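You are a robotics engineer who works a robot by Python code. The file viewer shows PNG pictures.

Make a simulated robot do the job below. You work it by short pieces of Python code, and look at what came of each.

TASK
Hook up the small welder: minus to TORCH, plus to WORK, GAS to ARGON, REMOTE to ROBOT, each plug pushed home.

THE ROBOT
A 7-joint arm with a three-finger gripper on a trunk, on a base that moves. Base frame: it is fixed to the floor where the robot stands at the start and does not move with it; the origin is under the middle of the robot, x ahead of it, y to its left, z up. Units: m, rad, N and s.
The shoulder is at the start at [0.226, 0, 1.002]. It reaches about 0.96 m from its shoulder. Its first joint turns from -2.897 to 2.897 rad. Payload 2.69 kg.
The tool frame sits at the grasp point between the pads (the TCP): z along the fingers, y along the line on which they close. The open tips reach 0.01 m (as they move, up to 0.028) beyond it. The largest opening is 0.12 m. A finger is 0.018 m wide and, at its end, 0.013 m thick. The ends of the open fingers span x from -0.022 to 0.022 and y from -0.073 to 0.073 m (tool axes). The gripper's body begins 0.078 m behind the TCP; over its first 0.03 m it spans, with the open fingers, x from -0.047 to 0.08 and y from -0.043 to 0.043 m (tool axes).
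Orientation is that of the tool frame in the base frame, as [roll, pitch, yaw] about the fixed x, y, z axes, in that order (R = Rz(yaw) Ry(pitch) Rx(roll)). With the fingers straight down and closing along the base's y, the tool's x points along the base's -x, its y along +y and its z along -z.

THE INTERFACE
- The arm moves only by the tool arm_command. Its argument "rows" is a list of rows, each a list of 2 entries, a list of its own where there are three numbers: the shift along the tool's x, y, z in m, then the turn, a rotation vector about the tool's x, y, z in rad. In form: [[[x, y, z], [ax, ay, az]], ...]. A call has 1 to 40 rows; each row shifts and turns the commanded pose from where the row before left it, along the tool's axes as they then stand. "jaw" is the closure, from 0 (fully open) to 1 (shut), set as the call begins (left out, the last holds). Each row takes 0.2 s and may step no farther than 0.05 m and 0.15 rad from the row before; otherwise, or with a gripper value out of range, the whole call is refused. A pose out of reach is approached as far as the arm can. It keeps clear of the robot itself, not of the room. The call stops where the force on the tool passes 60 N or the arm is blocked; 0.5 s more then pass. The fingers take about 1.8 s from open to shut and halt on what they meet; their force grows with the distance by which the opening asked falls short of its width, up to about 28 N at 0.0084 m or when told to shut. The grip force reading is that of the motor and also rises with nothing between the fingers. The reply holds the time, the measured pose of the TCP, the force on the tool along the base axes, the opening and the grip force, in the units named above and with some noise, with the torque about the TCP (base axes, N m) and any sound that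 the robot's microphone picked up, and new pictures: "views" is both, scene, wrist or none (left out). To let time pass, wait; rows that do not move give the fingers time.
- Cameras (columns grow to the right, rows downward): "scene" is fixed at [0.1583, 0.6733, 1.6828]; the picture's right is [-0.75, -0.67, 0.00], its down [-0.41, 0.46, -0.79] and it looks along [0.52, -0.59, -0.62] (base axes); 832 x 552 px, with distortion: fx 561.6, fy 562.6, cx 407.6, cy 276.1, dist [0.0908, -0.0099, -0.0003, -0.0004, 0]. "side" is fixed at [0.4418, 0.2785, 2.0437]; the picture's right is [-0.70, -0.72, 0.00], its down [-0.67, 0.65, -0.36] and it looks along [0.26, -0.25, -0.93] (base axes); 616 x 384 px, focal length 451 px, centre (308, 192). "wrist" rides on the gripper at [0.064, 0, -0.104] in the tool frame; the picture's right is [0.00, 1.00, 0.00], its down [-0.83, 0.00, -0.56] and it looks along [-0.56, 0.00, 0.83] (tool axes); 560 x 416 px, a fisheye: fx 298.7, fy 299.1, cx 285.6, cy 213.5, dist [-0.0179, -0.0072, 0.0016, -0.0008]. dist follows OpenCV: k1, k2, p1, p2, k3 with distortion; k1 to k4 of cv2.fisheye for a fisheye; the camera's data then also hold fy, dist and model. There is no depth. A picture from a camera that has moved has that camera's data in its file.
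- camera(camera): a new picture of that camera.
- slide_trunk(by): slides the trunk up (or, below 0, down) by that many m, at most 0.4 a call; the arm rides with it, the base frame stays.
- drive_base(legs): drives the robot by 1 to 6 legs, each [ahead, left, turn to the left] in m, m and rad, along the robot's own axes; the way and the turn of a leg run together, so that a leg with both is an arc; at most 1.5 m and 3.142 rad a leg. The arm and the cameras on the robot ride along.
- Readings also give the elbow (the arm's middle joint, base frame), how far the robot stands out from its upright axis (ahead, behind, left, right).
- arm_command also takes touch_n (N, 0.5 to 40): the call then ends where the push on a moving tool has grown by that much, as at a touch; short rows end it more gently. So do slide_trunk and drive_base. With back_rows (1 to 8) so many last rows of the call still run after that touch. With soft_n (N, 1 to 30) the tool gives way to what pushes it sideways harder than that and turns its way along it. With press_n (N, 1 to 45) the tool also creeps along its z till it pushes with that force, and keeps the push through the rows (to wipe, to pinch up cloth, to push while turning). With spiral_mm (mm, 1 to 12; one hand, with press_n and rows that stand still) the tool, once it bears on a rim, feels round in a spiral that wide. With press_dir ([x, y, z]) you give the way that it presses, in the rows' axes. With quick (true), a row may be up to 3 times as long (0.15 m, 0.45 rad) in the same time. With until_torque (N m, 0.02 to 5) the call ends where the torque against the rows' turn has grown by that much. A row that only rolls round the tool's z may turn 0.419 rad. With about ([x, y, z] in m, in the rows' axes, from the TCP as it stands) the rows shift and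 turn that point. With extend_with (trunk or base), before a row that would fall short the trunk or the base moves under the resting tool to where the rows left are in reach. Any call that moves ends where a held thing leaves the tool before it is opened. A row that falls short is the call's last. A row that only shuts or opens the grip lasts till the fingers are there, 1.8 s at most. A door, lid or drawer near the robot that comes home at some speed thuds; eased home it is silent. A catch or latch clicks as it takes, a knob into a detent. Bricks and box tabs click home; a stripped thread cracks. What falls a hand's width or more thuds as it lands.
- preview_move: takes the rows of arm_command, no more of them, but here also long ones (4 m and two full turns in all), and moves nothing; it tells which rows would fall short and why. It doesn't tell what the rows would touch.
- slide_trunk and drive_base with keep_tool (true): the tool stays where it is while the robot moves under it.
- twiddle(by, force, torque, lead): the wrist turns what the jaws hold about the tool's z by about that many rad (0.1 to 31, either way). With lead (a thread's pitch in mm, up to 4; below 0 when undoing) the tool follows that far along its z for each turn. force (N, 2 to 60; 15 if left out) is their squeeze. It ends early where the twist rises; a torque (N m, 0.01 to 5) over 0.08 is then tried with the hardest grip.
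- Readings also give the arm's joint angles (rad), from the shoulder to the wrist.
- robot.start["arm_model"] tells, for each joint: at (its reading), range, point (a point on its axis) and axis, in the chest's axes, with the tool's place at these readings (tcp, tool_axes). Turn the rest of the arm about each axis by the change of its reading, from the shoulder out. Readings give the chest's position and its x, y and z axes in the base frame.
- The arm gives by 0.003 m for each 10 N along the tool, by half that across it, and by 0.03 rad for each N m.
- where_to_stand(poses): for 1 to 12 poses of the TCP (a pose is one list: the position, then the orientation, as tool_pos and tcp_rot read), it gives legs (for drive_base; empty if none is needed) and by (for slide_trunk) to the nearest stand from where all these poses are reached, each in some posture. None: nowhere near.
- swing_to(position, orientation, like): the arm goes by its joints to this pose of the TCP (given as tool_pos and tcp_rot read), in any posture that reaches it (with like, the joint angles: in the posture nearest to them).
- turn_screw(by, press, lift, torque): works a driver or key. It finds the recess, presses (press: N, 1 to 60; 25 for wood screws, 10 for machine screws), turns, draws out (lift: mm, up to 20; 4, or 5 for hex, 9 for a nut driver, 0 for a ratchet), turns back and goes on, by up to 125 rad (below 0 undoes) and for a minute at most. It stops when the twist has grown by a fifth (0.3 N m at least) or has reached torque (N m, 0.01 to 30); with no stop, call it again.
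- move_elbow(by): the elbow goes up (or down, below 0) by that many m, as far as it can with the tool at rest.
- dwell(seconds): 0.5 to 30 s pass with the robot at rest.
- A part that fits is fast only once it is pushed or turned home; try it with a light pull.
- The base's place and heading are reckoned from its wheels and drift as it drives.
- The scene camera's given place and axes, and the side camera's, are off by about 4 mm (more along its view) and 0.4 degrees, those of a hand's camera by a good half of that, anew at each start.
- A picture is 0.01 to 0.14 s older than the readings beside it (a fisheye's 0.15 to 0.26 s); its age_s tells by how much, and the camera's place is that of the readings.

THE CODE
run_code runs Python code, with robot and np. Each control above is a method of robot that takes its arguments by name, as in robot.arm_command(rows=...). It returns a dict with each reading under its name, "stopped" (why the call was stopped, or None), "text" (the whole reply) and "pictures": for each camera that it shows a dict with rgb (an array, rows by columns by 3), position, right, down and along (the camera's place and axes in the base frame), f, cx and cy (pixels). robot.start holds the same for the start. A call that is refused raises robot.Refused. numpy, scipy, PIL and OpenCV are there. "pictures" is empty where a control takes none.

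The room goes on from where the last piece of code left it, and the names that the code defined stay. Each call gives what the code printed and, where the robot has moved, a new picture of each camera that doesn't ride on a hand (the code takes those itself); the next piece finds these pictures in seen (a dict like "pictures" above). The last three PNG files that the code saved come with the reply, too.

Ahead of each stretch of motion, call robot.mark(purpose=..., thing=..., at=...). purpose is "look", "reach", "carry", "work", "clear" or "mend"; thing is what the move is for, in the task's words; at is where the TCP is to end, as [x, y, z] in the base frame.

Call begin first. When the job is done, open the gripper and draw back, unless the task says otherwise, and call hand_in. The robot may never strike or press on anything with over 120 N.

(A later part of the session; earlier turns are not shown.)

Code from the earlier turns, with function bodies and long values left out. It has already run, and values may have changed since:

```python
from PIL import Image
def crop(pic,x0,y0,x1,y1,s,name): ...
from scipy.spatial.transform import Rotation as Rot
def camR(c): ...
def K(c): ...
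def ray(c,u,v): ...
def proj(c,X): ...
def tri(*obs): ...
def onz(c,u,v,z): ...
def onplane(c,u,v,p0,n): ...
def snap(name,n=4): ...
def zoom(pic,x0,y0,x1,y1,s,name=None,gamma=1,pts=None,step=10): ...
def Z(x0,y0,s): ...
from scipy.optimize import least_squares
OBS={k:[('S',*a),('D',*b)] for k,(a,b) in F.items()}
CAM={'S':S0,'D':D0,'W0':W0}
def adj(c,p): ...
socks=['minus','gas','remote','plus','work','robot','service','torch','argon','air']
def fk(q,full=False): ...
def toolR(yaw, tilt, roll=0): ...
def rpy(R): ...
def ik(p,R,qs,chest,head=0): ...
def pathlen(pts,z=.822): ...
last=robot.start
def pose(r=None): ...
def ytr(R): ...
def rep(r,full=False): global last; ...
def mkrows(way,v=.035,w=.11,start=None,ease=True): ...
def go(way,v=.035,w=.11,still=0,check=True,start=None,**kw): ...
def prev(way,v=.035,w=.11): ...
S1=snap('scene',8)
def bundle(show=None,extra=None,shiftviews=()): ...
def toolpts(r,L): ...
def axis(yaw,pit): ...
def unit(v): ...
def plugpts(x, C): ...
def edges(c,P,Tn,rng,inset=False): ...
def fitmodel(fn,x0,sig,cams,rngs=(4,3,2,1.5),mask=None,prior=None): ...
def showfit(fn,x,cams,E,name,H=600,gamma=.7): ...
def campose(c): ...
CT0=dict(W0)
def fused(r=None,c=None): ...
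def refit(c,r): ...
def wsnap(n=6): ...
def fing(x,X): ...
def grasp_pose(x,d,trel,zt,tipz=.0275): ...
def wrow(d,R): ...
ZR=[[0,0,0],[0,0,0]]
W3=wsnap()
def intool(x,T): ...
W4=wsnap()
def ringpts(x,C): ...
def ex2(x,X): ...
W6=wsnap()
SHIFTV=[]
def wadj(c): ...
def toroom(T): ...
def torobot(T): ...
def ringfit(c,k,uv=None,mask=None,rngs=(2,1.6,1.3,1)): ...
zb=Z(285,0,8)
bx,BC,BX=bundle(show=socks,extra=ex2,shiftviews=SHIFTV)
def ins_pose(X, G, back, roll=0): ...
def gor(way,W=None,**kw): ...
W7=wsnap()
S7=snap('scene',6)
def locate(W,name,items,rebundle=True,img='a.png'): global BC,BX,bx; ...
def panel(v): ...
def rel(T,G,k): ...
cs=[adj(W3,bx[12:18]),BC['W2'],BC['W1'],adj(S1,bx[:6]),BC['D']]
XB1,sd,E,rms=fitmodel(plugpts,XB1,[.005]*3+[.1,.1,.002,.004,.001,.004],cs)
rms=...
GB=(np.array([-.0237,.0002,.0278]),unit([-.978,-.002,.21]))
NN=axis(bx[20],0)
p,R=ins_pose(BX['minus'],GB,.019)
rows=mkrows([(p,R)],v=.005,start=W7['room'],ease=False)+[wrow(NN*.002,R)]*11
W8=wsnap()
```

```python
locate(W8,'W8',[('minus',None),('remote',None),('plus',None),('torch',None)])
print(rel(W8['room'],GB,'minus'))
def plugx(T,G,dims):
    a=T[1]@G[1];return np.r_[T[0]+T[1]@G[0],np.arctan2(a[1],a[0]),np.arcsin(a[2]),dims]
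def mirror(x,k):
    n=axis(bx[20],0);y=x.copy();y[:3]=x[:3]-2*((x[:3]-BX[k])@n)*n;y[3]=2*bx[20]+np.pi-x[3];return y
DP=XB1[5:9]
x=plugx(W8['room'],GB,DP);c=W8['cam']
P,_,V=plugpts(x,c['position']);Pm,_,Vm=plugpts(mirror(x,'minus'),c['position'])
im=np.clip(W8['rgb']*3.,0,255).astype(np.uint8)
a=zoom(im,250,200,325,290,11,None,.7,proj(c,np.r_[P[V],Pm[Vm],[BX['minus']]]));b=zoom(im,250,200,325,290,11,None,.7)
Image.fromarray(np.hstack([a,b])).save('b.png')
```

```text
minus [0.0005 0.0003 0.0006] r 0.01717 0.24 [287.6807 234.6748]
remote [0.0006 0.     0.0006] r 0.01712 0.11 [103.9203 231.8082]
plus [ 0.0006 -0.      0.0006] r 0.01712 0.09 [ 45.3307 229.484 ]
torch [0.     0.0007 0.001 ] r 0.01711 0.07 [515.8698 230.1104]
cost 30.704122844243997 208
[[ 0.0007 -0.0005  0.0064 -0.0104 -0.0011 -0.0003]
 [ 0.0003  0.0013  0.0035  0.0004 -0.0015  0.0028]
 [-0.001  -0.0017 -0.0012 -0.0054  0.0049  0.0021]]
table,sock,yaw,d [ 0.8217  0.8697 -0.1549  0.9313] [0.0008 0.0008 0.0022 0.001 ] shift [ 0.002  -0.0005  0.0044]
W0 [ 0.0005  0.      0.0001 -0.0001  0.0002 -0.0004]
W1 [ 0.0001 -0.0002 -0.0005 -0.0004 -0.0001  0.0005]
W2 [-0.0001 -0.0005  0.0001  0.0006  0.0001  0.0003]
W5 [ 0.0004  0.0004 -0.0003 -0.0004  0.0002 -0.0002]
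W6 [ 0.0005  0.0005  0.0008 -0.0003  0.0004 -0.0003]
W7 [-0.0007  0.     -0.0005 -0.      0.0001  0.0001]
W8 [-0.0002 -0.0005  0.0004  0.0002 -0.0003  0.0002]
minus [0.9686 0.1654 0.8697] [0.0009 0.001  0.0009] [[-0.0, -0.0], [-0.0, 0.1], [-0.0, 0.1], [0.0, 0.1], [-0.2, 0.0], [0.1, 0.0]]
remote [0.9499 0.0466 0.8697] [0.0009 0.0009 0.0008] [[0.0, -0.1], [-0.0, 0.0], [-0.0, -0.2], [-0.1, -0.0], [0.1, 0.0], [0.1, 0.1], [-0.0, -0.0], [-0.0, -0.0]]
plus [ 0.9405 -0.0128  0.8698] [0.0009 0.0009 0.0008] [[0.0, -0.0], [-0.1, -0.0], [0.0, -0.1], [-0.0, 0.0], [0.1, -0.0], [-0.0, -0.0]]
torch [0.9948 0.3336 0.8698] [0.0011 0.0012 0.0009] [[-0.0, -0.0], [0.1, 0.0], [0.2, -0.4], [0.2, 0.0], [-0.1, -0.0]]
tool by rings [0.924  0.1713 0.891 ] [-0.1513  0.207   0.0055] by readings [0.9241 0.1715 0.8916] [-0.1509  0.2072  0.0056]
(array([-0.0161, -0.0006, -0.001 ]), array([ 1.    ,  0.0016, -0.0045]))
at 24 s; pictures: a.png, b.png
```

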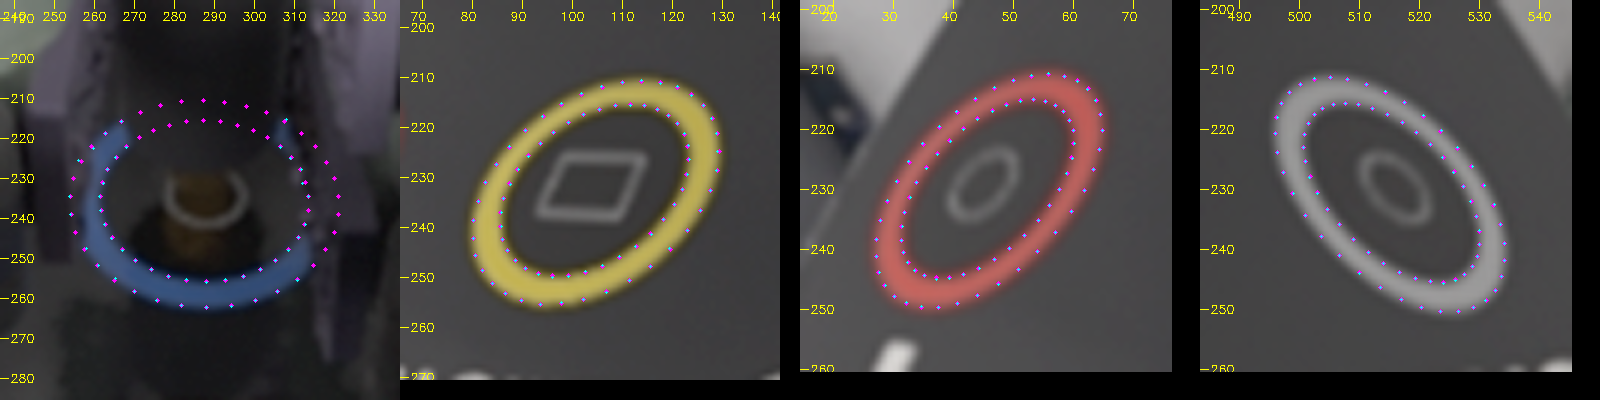

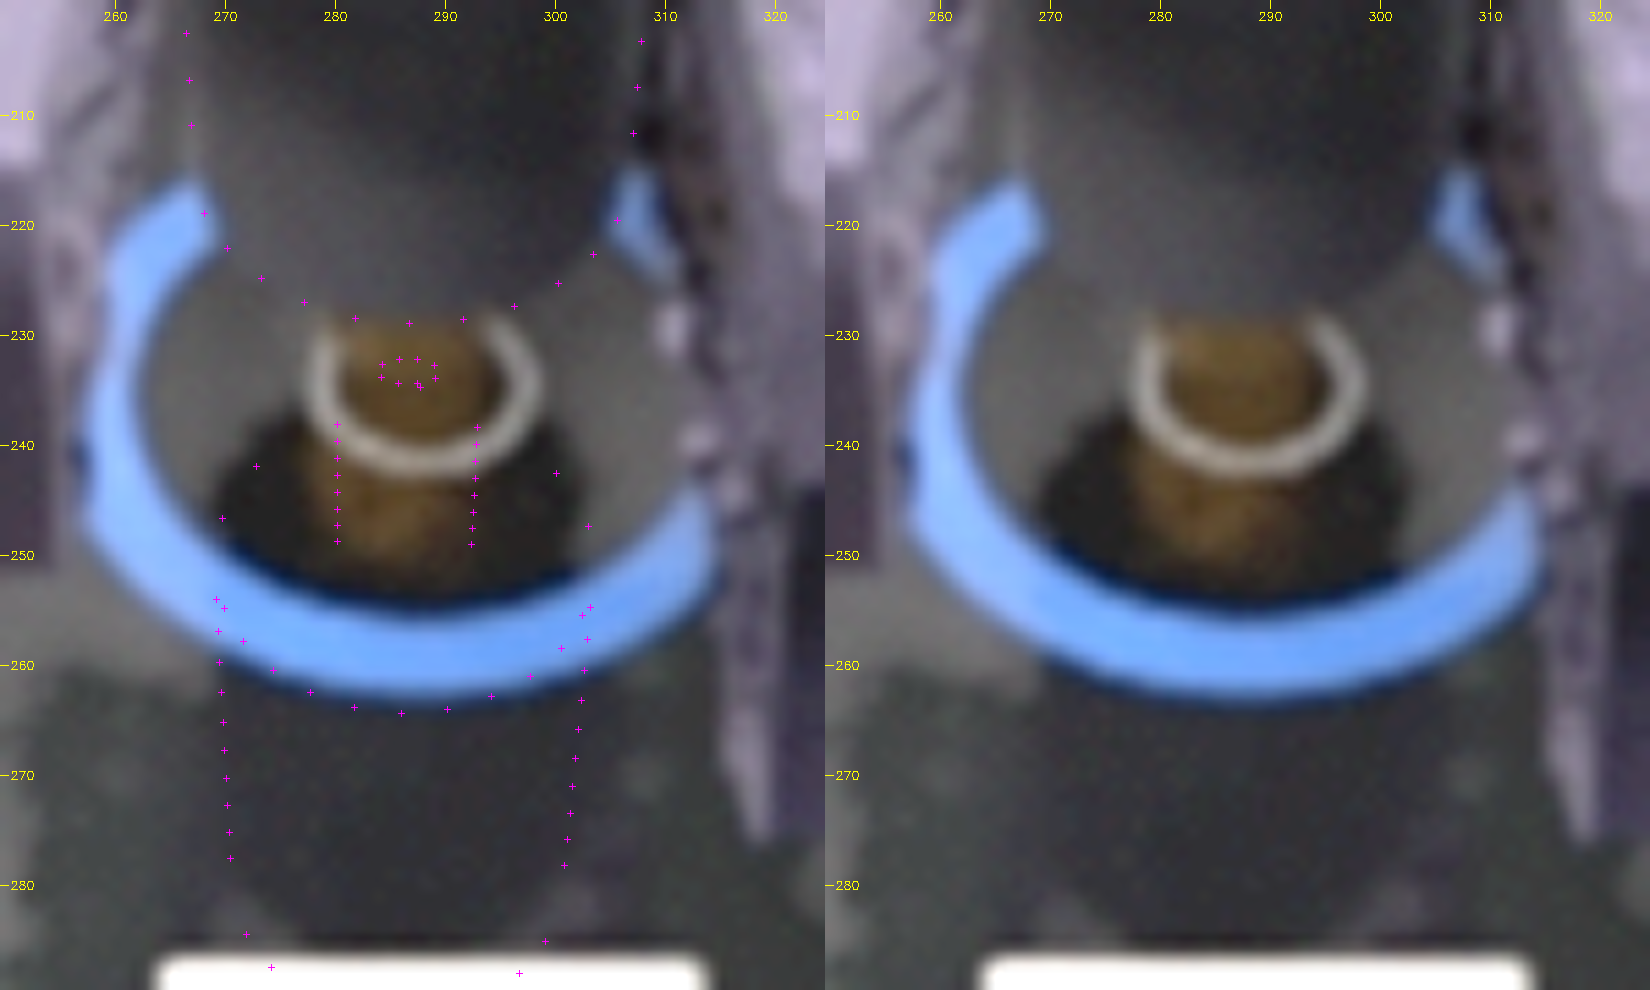

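```python
NN=axis(bx[20],0);TT=np.array([-NN[1],NN[0],0]);UP=np.array([0,0,1.])
c=W8['cam'];tip=W8['room'][0]+W8['room'][1]@(GB[0]+DP[3]*GB[1])
off=panel(onplane(c,*proj(c,tip),BX['minus'],NN)-BX['minus']);print(off)
R=W8['room'][1]
d=-off[1]*TT-off[2]*UP
rows=[wrow(-NN*.001+d*.4,R),wrow(d*.6,R),ZR]+[wrow(NN*.0015,R)]*12
rep(robot.arm_command(rows=rows,touch_n=12))
W9=wsnap();print(rel(toroom(W9['tool']),GB,'minus'),panel(np.array(last['ft_force'])))
def bright(W,name='a.png',box=(215,130,360,290),s=6,g=2.5):
    return zoom(np.clip(W['rgb']*float(g),0,255).astype(np.uint8),*box,s,name,.8,step=20)
bright(W9);
```

```text
[ 0.     -0.0006 -0.0027]
t 26.7 p [0.9317, 0.167, 0.8945] ytr [-0.155  0.204  0.004] F [-2.8, 0.9, -1.7] M [-0.02, 0.05, 0.08] w 0.0219 g 28.0 q [0.873, 1.836, -1.513, 1.59, 1.682, -1.491, 0.888] stopped stopped in row 13: the force on the tool changed by as much as was asked; the commanded pose now lies on the row's line, as far along as the tool got
   > joints allow a turn about the tool's z of: [2.094, -3.84]
   > stopped in row 13: the force on the tool changed by as much as was asked; the commanded pose now lies on the row's line, as far along as the tool got
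(array([-0.0073,  0.0002,  0.0022]), array([ 1.    ,  0.003 , -0.0086])) [-2.9053  0.4572 -1.7   ]
at 27 s; pictures: scene, side, a.png
```

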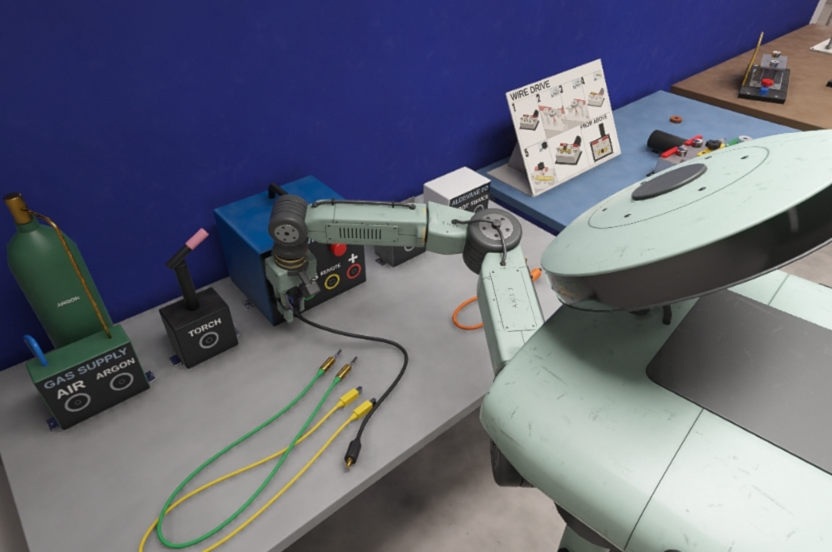

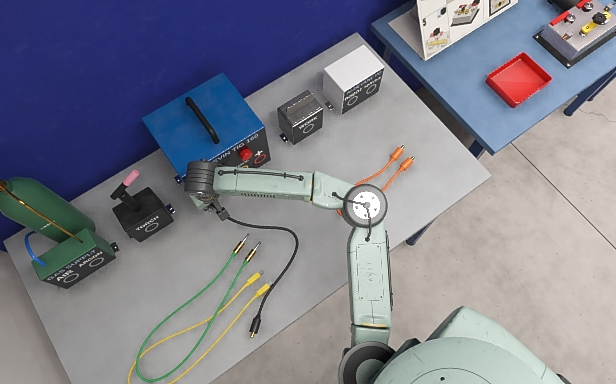

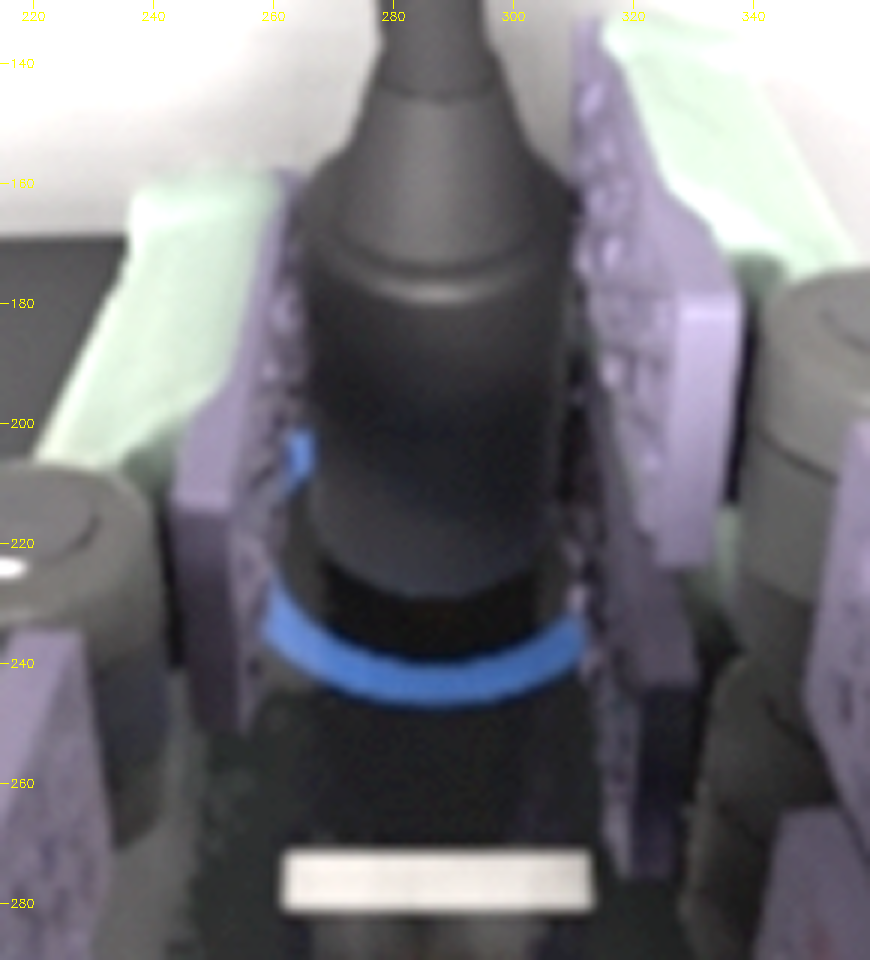

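```python
R=toroom(W9['tool'])[1]
rows=[wrow(NN*.001,R) for i in range(11)]
rows[0]=[(R.T@(NN*.0007-UP*.0004)).tolist(),[0,-.01,0]]
rep(robot.arm_command(rows=rows,touch_n=24))
W10=wsnap();print(rel(toroom(W10['tool']),GB,'minus'),panel(np.array(last['ft_force'])))
locate(W10,'W10',[('remote',None),('plus',None),('torch',None)],False,None);print(rel(W10['room'],GB,'minus'))
Image.fromarray(np.hstack([bright(W9,None),bright(W10,None)])).save('a.png')
```

```text
t 29.2 p [0.937, 0.1671, 0.8948] ytr [-0.158  0.206  0.005] F [-18.5, 2.3, -1.3] M [0.05, 0.36, -0.01] w 0.0219 g 27.9 q [0.862, 1.827, -1.513, 1.571, 1.676, -1.492, 0.881] stopped None
   > joints allow a turn about the tool's z of: [2.094, -3.84]
   > heard: snap
(array([-0.0023,  0.0007,  0.0022]), array([ 1.    ,  0.0007, -0.0069])) [-18.6333  -0.5823  -1.3   ]
remote [ 0.0007  0.0006 -0.0001] r 0.01712 0.12 [ 96.9092 214.3069]
plus [ 0.0007  0.0004 -0.0001] r 0.01709 0.13 [ 38.3817 214.2518]
torch [0.0002 0.     0.0003] r 0.01702 0.08 [521.4803 214.1059]
pnp [-0.0006 -0.0003 -0.0005  0.0001 -0.0002  0.0002] [-0.0164  0.0097  0.01   -0.0131  0.0026 -0.0013]
tool by rings [0.9372 0.17   0.8944] [-0.1525  0.2045  0.0067] by readings [0.9379 0.1705 0.8943] [-0.1522  0.2046  0.0067]
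(array([-0.0028,  0.0001,  0.0024]), array([ 1.    ,  0.0004, -0.007 ]))
at 29 s; pictures: scene, side, a.png
```

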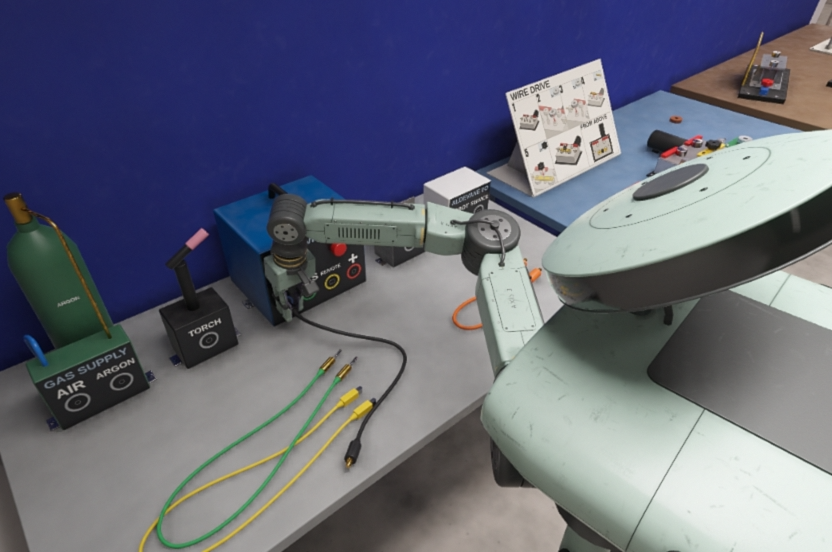

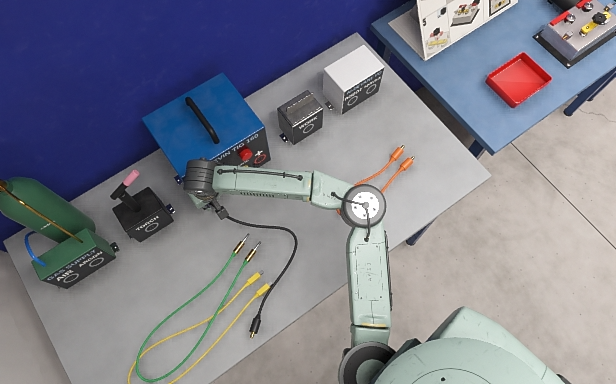

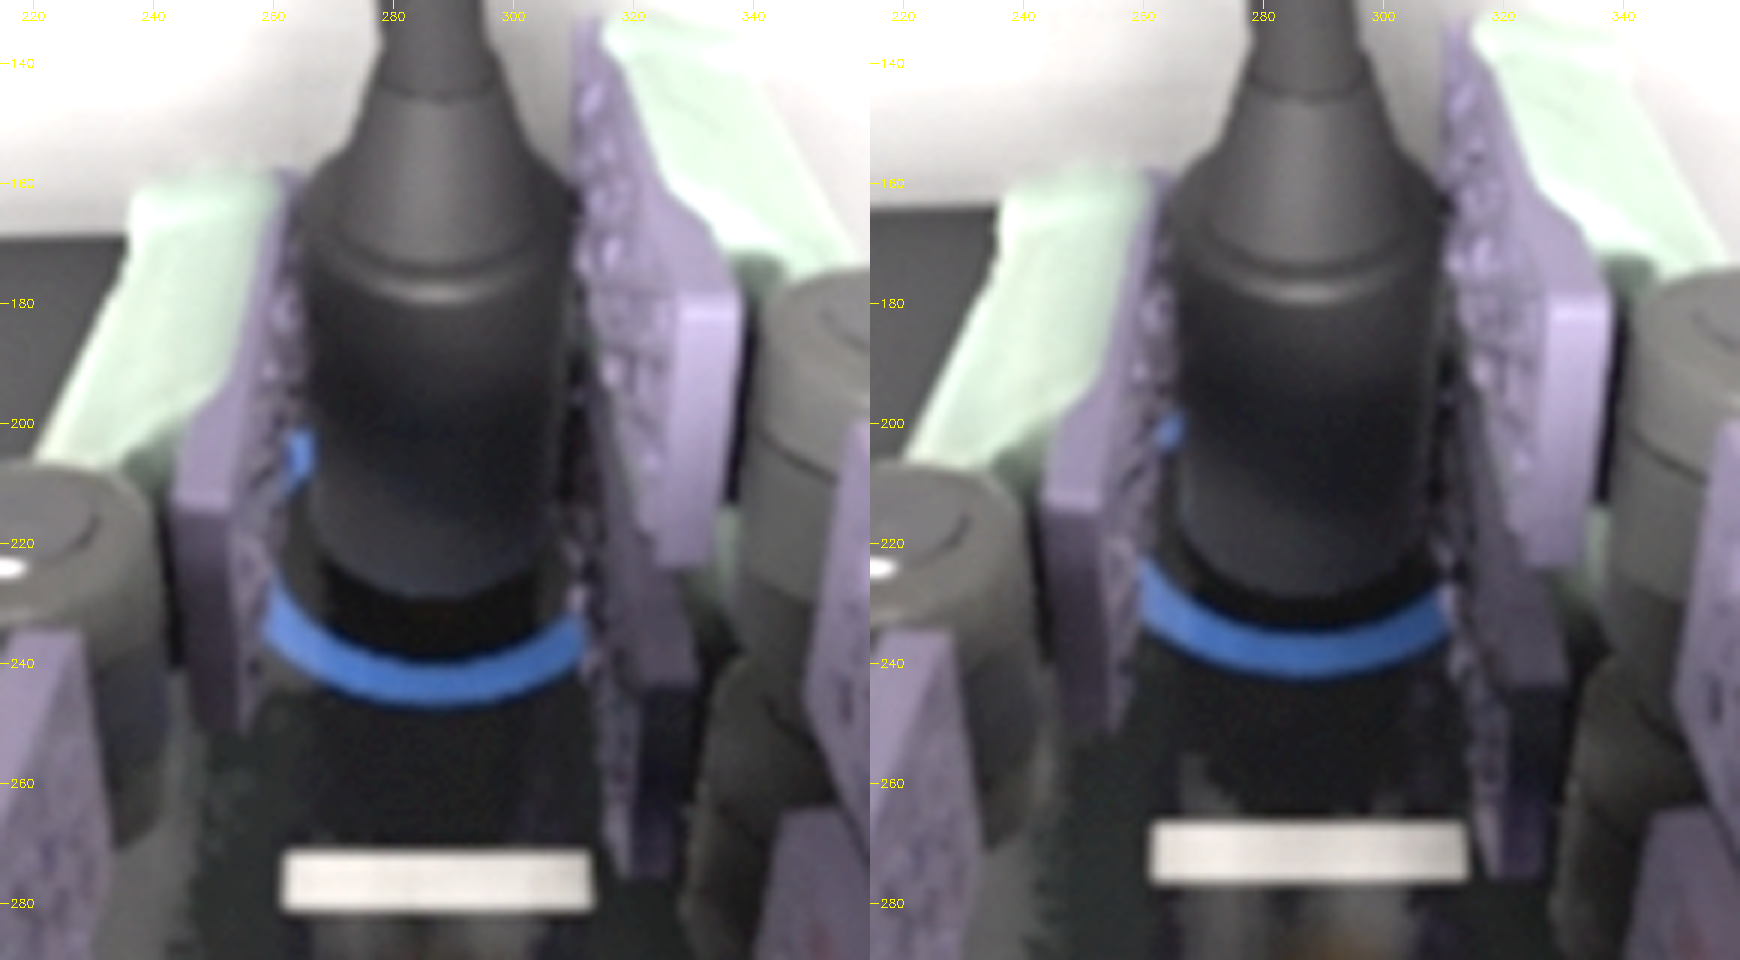

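```python
R=toroom(W10['tool'])[1]
rep(robot.arm_command(rows=[wrow(NN*.001,R)]*2))
W11=wsnap();locate(W11,'W11',[('remote',None),('plus',None),('torch',None)],False,None);print(rel(W11['room'],GB,'minus'),panel(np.array(last['ft_force'])))
```

```text
t 29.9 p [0.9373, 0.1672, 0.8949] ytr [-0.154  0.2    0.005] F [-25.8, 2.7, -1.6] M [0.04, 0.53, -0.01] w 0.0219 g 28.2 q [0.857, 1.827, -1.513, 1.562, 1.679, -1.497, 0.876] stopped None
   > joints allow a turn about the tool's z of: [2.094, -3.84]
remote [0.0005 0.0003 0.0001] r 0.01709 0.12 [ 96.5884 213.5933]
plus [0.0006 0.0003 0.    ] r 0.01706 0.13 [ 38.1899 213.5685]
torch [0.     0.0002 0.0003] r 0.01709 0.08 [521.8875 213.8102]
pnp [-0.0002 -0.0003 -0.0001  0.0001 -0.0011  0.0004] [ 0.0394  0.0128 -0.0513 -0.0182 -0.0105  0.0003]
tool by rings [0.9379 0.1699 0.8946] [-0.1523  0.1993  0.0058] by readings [0.9382 0.1702 0.8947] [-0.1512  0.1994  0.0063]
(array([-0.0023,  0.0001,  0.0024]), array([ 0.9999,  0.0007, -0.0122])) [-25.9076  -1.3135  -1.6   ]
at 30 s; pictures: scene, side
```

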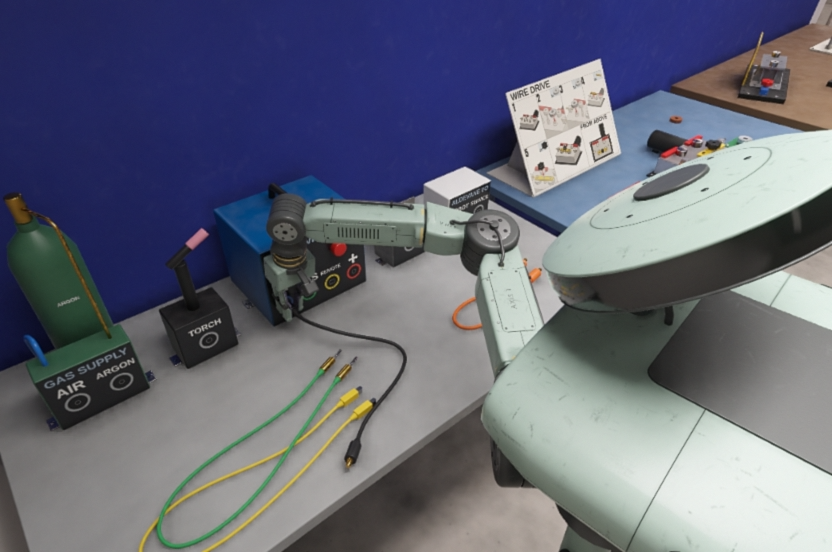

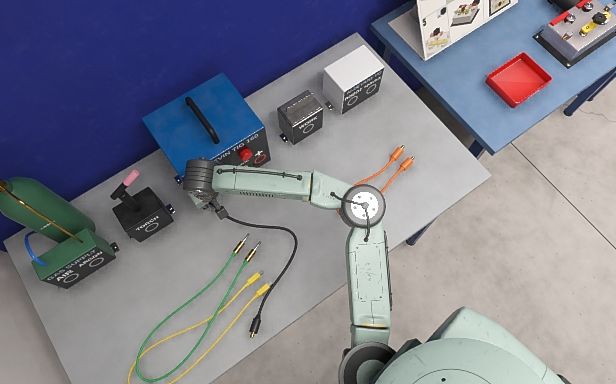

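```python
rep(robot.arm_command(rows=[wrow(-NN*.003,R)]*2+[wrow(-NN*.0011,R)]*2))
W12=wsnap();locate(W12,'W12',[('remote',None),('plus',None),('torch',None)],False,None);print(rel(W12['room'],GB,'minus'),panel(np.array(last['ft_force'])))
Image.fromarray(np.hstack([bright(W11,None),bright(W12,None)])).save('a.png')
S=adj(snap('scene',6),bx[:6]);D=adj(snap('side',6),bx[6:12])
Image.fromarray(np.hstack([zoom(S,315,380,395,480,9,None,.7),zoom(D,215,255,295,355,9,None,.7)])).save('b.png')
```

```text
t 30.9 p [0.9375, 0.1671, 0.8942] ytr [-0.154  0.217  0.006] F [-4.1, 3.3, 0.0] M [0.08, 0.09, 0.09] w 0.0219 g 28.1 q [0.871, 1.826, -1.508, 1.587, 1.663, -1.484, 0.888] stopped None
   > joints allow a turn about the tool's z of: [2.094, -3.84]
remote [0.0012 0.0006 0.0003] r 0.01707 0.11 [ 95.9896 213.7637]
plus [0.0013 0.0005 0.0002] r 0.01707 0.11 [ 37.4617 213.7016]
torch [0.0004 0.0001 0.0007] r 0.01701 0.07 [521.8274 213.94  ]
pnp [-0.0006 -0.0008 -0.0006  0.0004 -0.0007  0.0005] [ 0.0042 -0.0008 -0.0166 -0.0099 -0.0024  0.0017]
tool by rings [0.9376 0.17   0.8937] [-0.1509  0.2171  0.007 ] by readings [0.9387 0.1706 0.8939] [-0.15    0.2174  0.0072]
(array([-0.0021,  0.0002,  0.002 ]), array([1.    , 0.002 , 0.0055])) [-4.5601  2.6278  0.    ]
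at 31 s; pictures: scene, side, a.png, b.png
```

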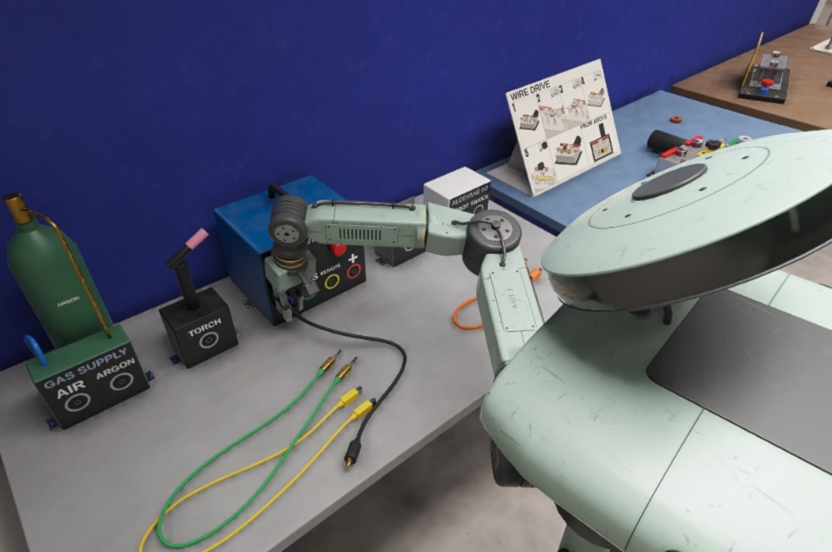

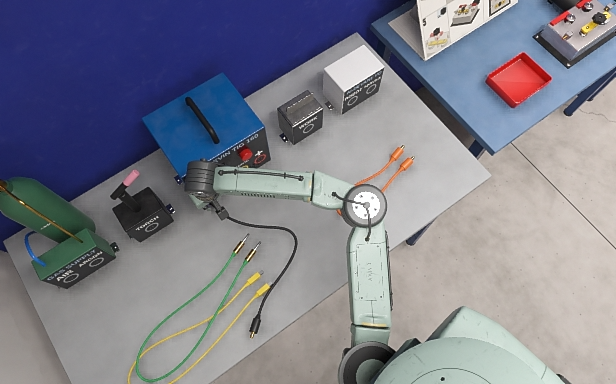

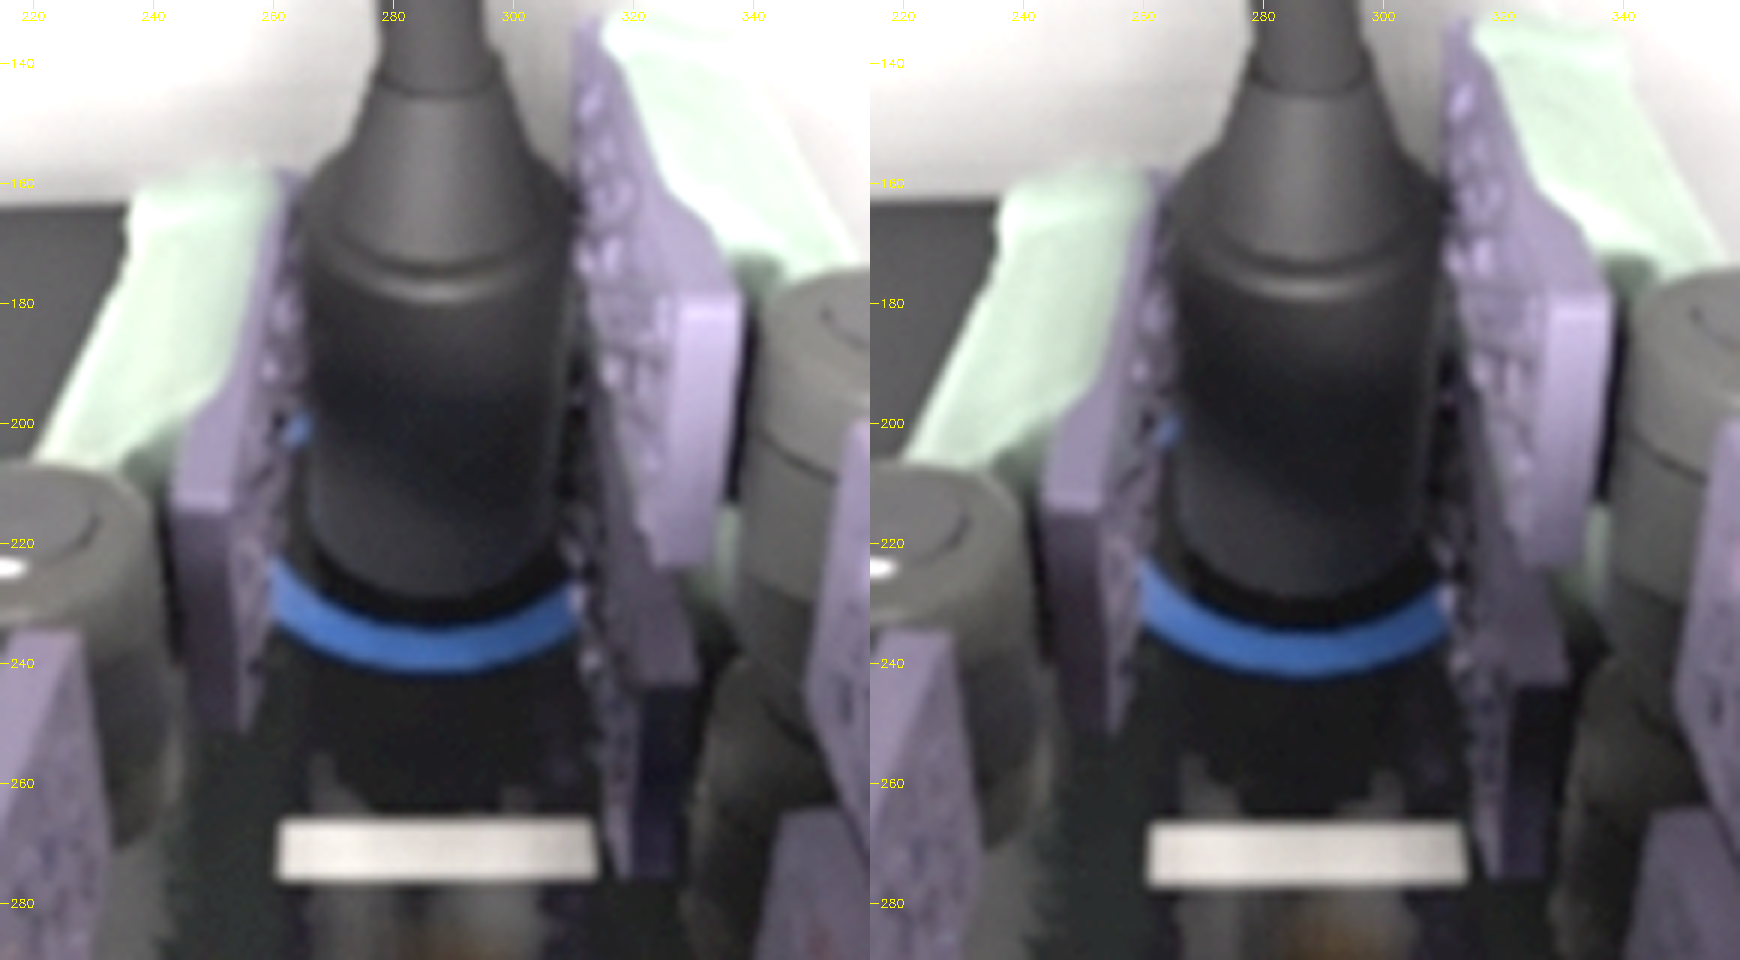

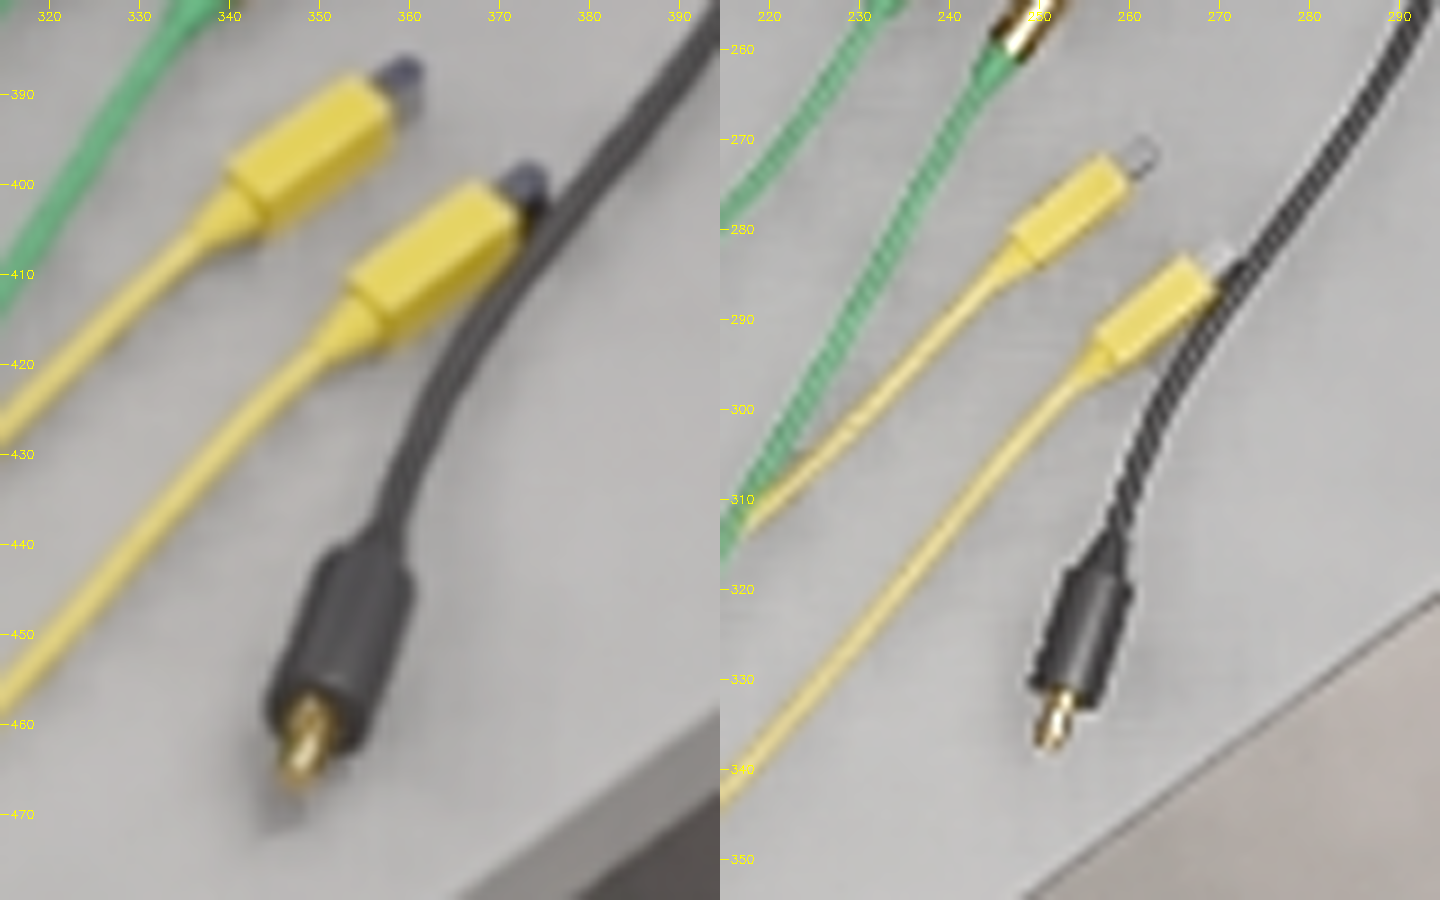

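```python
rep(robot.arm_command(rows=[wrow(-NN*.001,R)]*3))
W13=wsnap();locate(W13,'W13',[('remote',None),('plus',None),('torch',None)],False,None);print(rel(W13['room'],GB,'minus'),panel(np.array(last['ft_force'])))
za,zb=Z(315,380,9),Z(215,255,9)
tip=tri((S,*za(300,775)),(D,*zb(1050-720,743)));rear=tri((S,*za(388,520)),(D,*zb(1117-720,535)));print(tip,rear)
def initplug(tip,rear,dims):
    a=unit(tip-rear);return np.r_[tip-a*dims[3],np.arctan2(a[1],a[0]),np.arcsin(a[2]),dims]
x,sd,E,rms=fitmodel(plugpts,initplug(tip[0],rear[0],DP),[.003]*3+[.1,.1]+[1e-5]*4,[S,D]);print(x,sd,rms);showfit(plugpts,x,[S,D],E,'a.png');XB2=x
p,R2,e=grasp_pose(XB2,.0255,np.radians(13.5),.8205);print(p,e)
q,er,el=ik(p,R2,np.array(last['joint angles'])*[1,1,1,1,1,1,0],np.array(last['chest position']));print(q,er,el)
p1,R1=fused()
way=[(p1+[-.012,.002,.045],R1),([.80,.22,.98],toolR(.6,.25)),torobot((p-R2[:,2]*.02+[0,0,.035],R2))]
prev(way+[torobot((p,R2))])
```

```text
t 31.8 p [0.9372, 0.1669, 0.8938] ytr [-0.153  0.228  0.01 ] F [7.1, 4.1, -3.3] M [0.1, -0.13, 0.25] w 0.0219 g 28.0 q [0.881, 1.824, -1.504, 1.602, 1.656, -1.475, 0.894] stopped None
   > joints allow a turn about the tool's z of: [2.094, -3.84]
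remote [ 0.001   0.0009 -0.0001] r 0.01711 0.11 [ 95.6227 214.112 ]
plus [ 0.0011  0.0007 -0.0003] r 0.01712 0.11 [ 36.9179 214.1142]
torch [0.0001 0.0004 0.0008] r 0.01699 0.08 [521.4483 213.7706]
pnp [-0.001  -0.0005 -0.0004  0.0002 -0.001  -0.0004] [ 0.0022  0.0087 -0.016  -0.0067 -0.007  -0.009 ]
tool by rings [0.9374 0.1699 0.8933] [-0.1493  0.2278  0.01  ] by readings [0.9382 0.1709 0.8934] [-0.1488  0.2281  0.011 ]
(array([-0.0021,  0.0002,  0.0019]), array([0.9999, 0.0034, 0.0163])) [ 6.3823  5.1465 -3.3   ]
(array([0.597 , 0.332 , 0.8382]), [array([0.01, 0.04]), array([-0.  ,  0.05])]) (array([0.627 , 0.2804, 0.8329]), [array([0.16, 0.05]), array([-0.1 ,  0.04])])
[0.604  0.3216 0.8372 2.0881 0.1163 0.0106 0.0338 0.0037 0.0142] [0.0003 0.0003 0.0007 0.0113 0.0215 0.     0.     0.     0.    ] 0.5960105644268375
[0.6201 0.2933 0.8539] 0.020915344161910456
[ 1.1146  1.4923 -1.294   2.4103  1.9724 -1.5597 -0.7556] 5.252206296843943e-05 [ 0.5347 -0.1037  0.9831]
25 every row is in reach
at 32 s; pictures: scene, side, a.png
```

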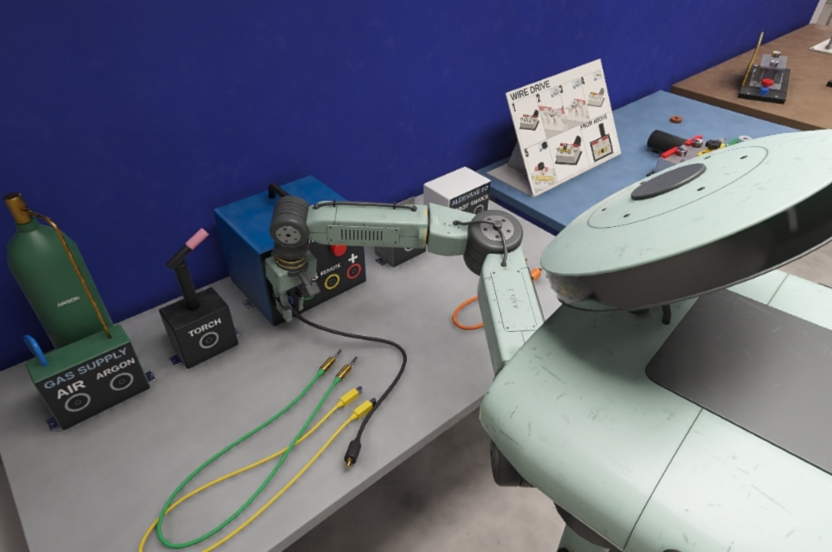

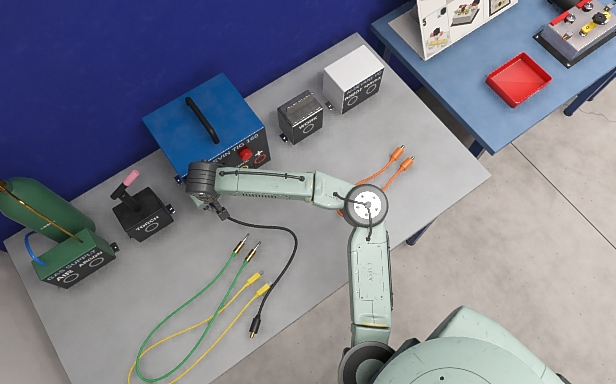

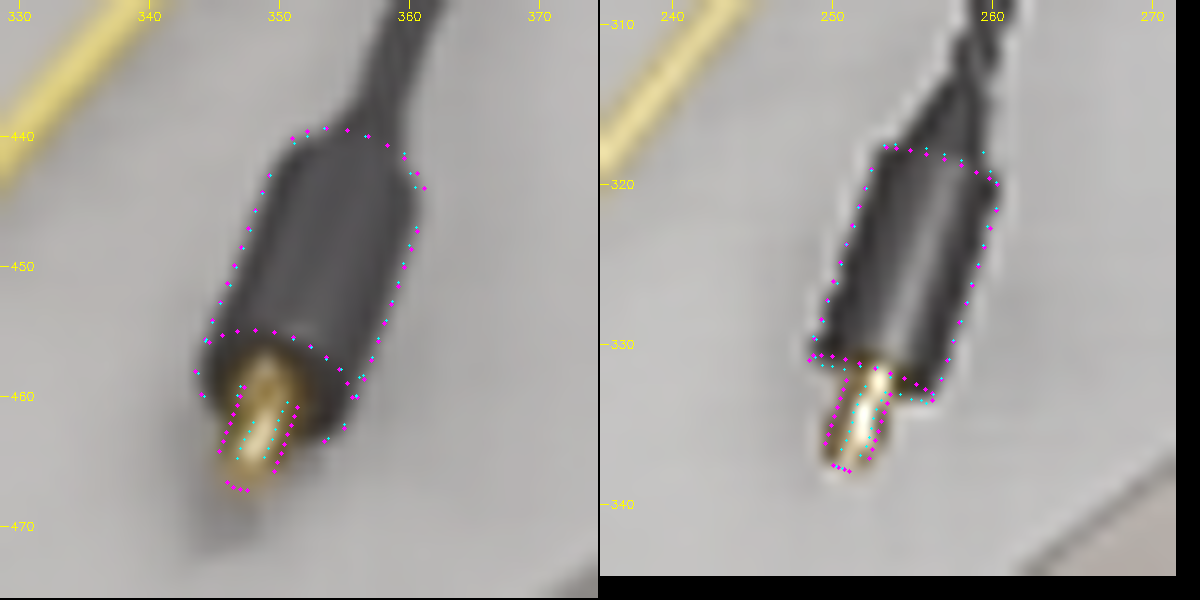

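```python
DP=DP*1.018
robot.mark(purpose='clear',thing='black plug in minus',at=way[0][0].tolist())
rep(robot.arm_command(rows=[ZR],jaw=.68))
robot.mark(purpose='reach',thing='black lead, plug for TORCH',at=torobot((p,R2))[0].tolist())
go(way,v=.03,w=.13,start=fused())
W14=wsnap();c=wadj(W14);S=adj(snap('scene',6),bx[:6]);D=adj(snap('side',6),bx[6:12])
zoom(W14,0,0,560,416,2,'a.png',.8,proj(c,plugpts(XB2,c['position'])[0]),step=50)
Image.fromarray(np.hstack([zoom(S,260,280,330,350,11,None,.6),zoom(D,180,170,250,240,11,None,.6)])).save('b.png')
```

```text
t 33.0 p [0.9365, 0.1671, 0.8949] ytr [-0.151  0.229  0.012] F [0.1, 0.0, 0.0] M [0.03, 0.0, 0.03] w 0.0386 g 0.0 q [0.881, 1.822, -1.501, 1.6, 1.656, -1.477, 0.888] stopped None
   > mean force: [0.04, 0.58, -0.67]
   > joints allow a turn about the tool's z of: [2.094, -3.84]
t 37.5 p [0.619, 0.2895, 0.9093] ytr [2.071 0.35  0.012] F [-0.3, -0.7, 0.2] M [-0.01, 0.0, -0.04] w 0.0386 g 0.0 q [1.028, 1.435, -1.091, 2.358, 2.066, -1.737, -0.649] stopped None
   > joints allow a turn about the tool's z of: [2.618, -2.443]
at 37 s; pictures: scene, side, a.png, b.png
```

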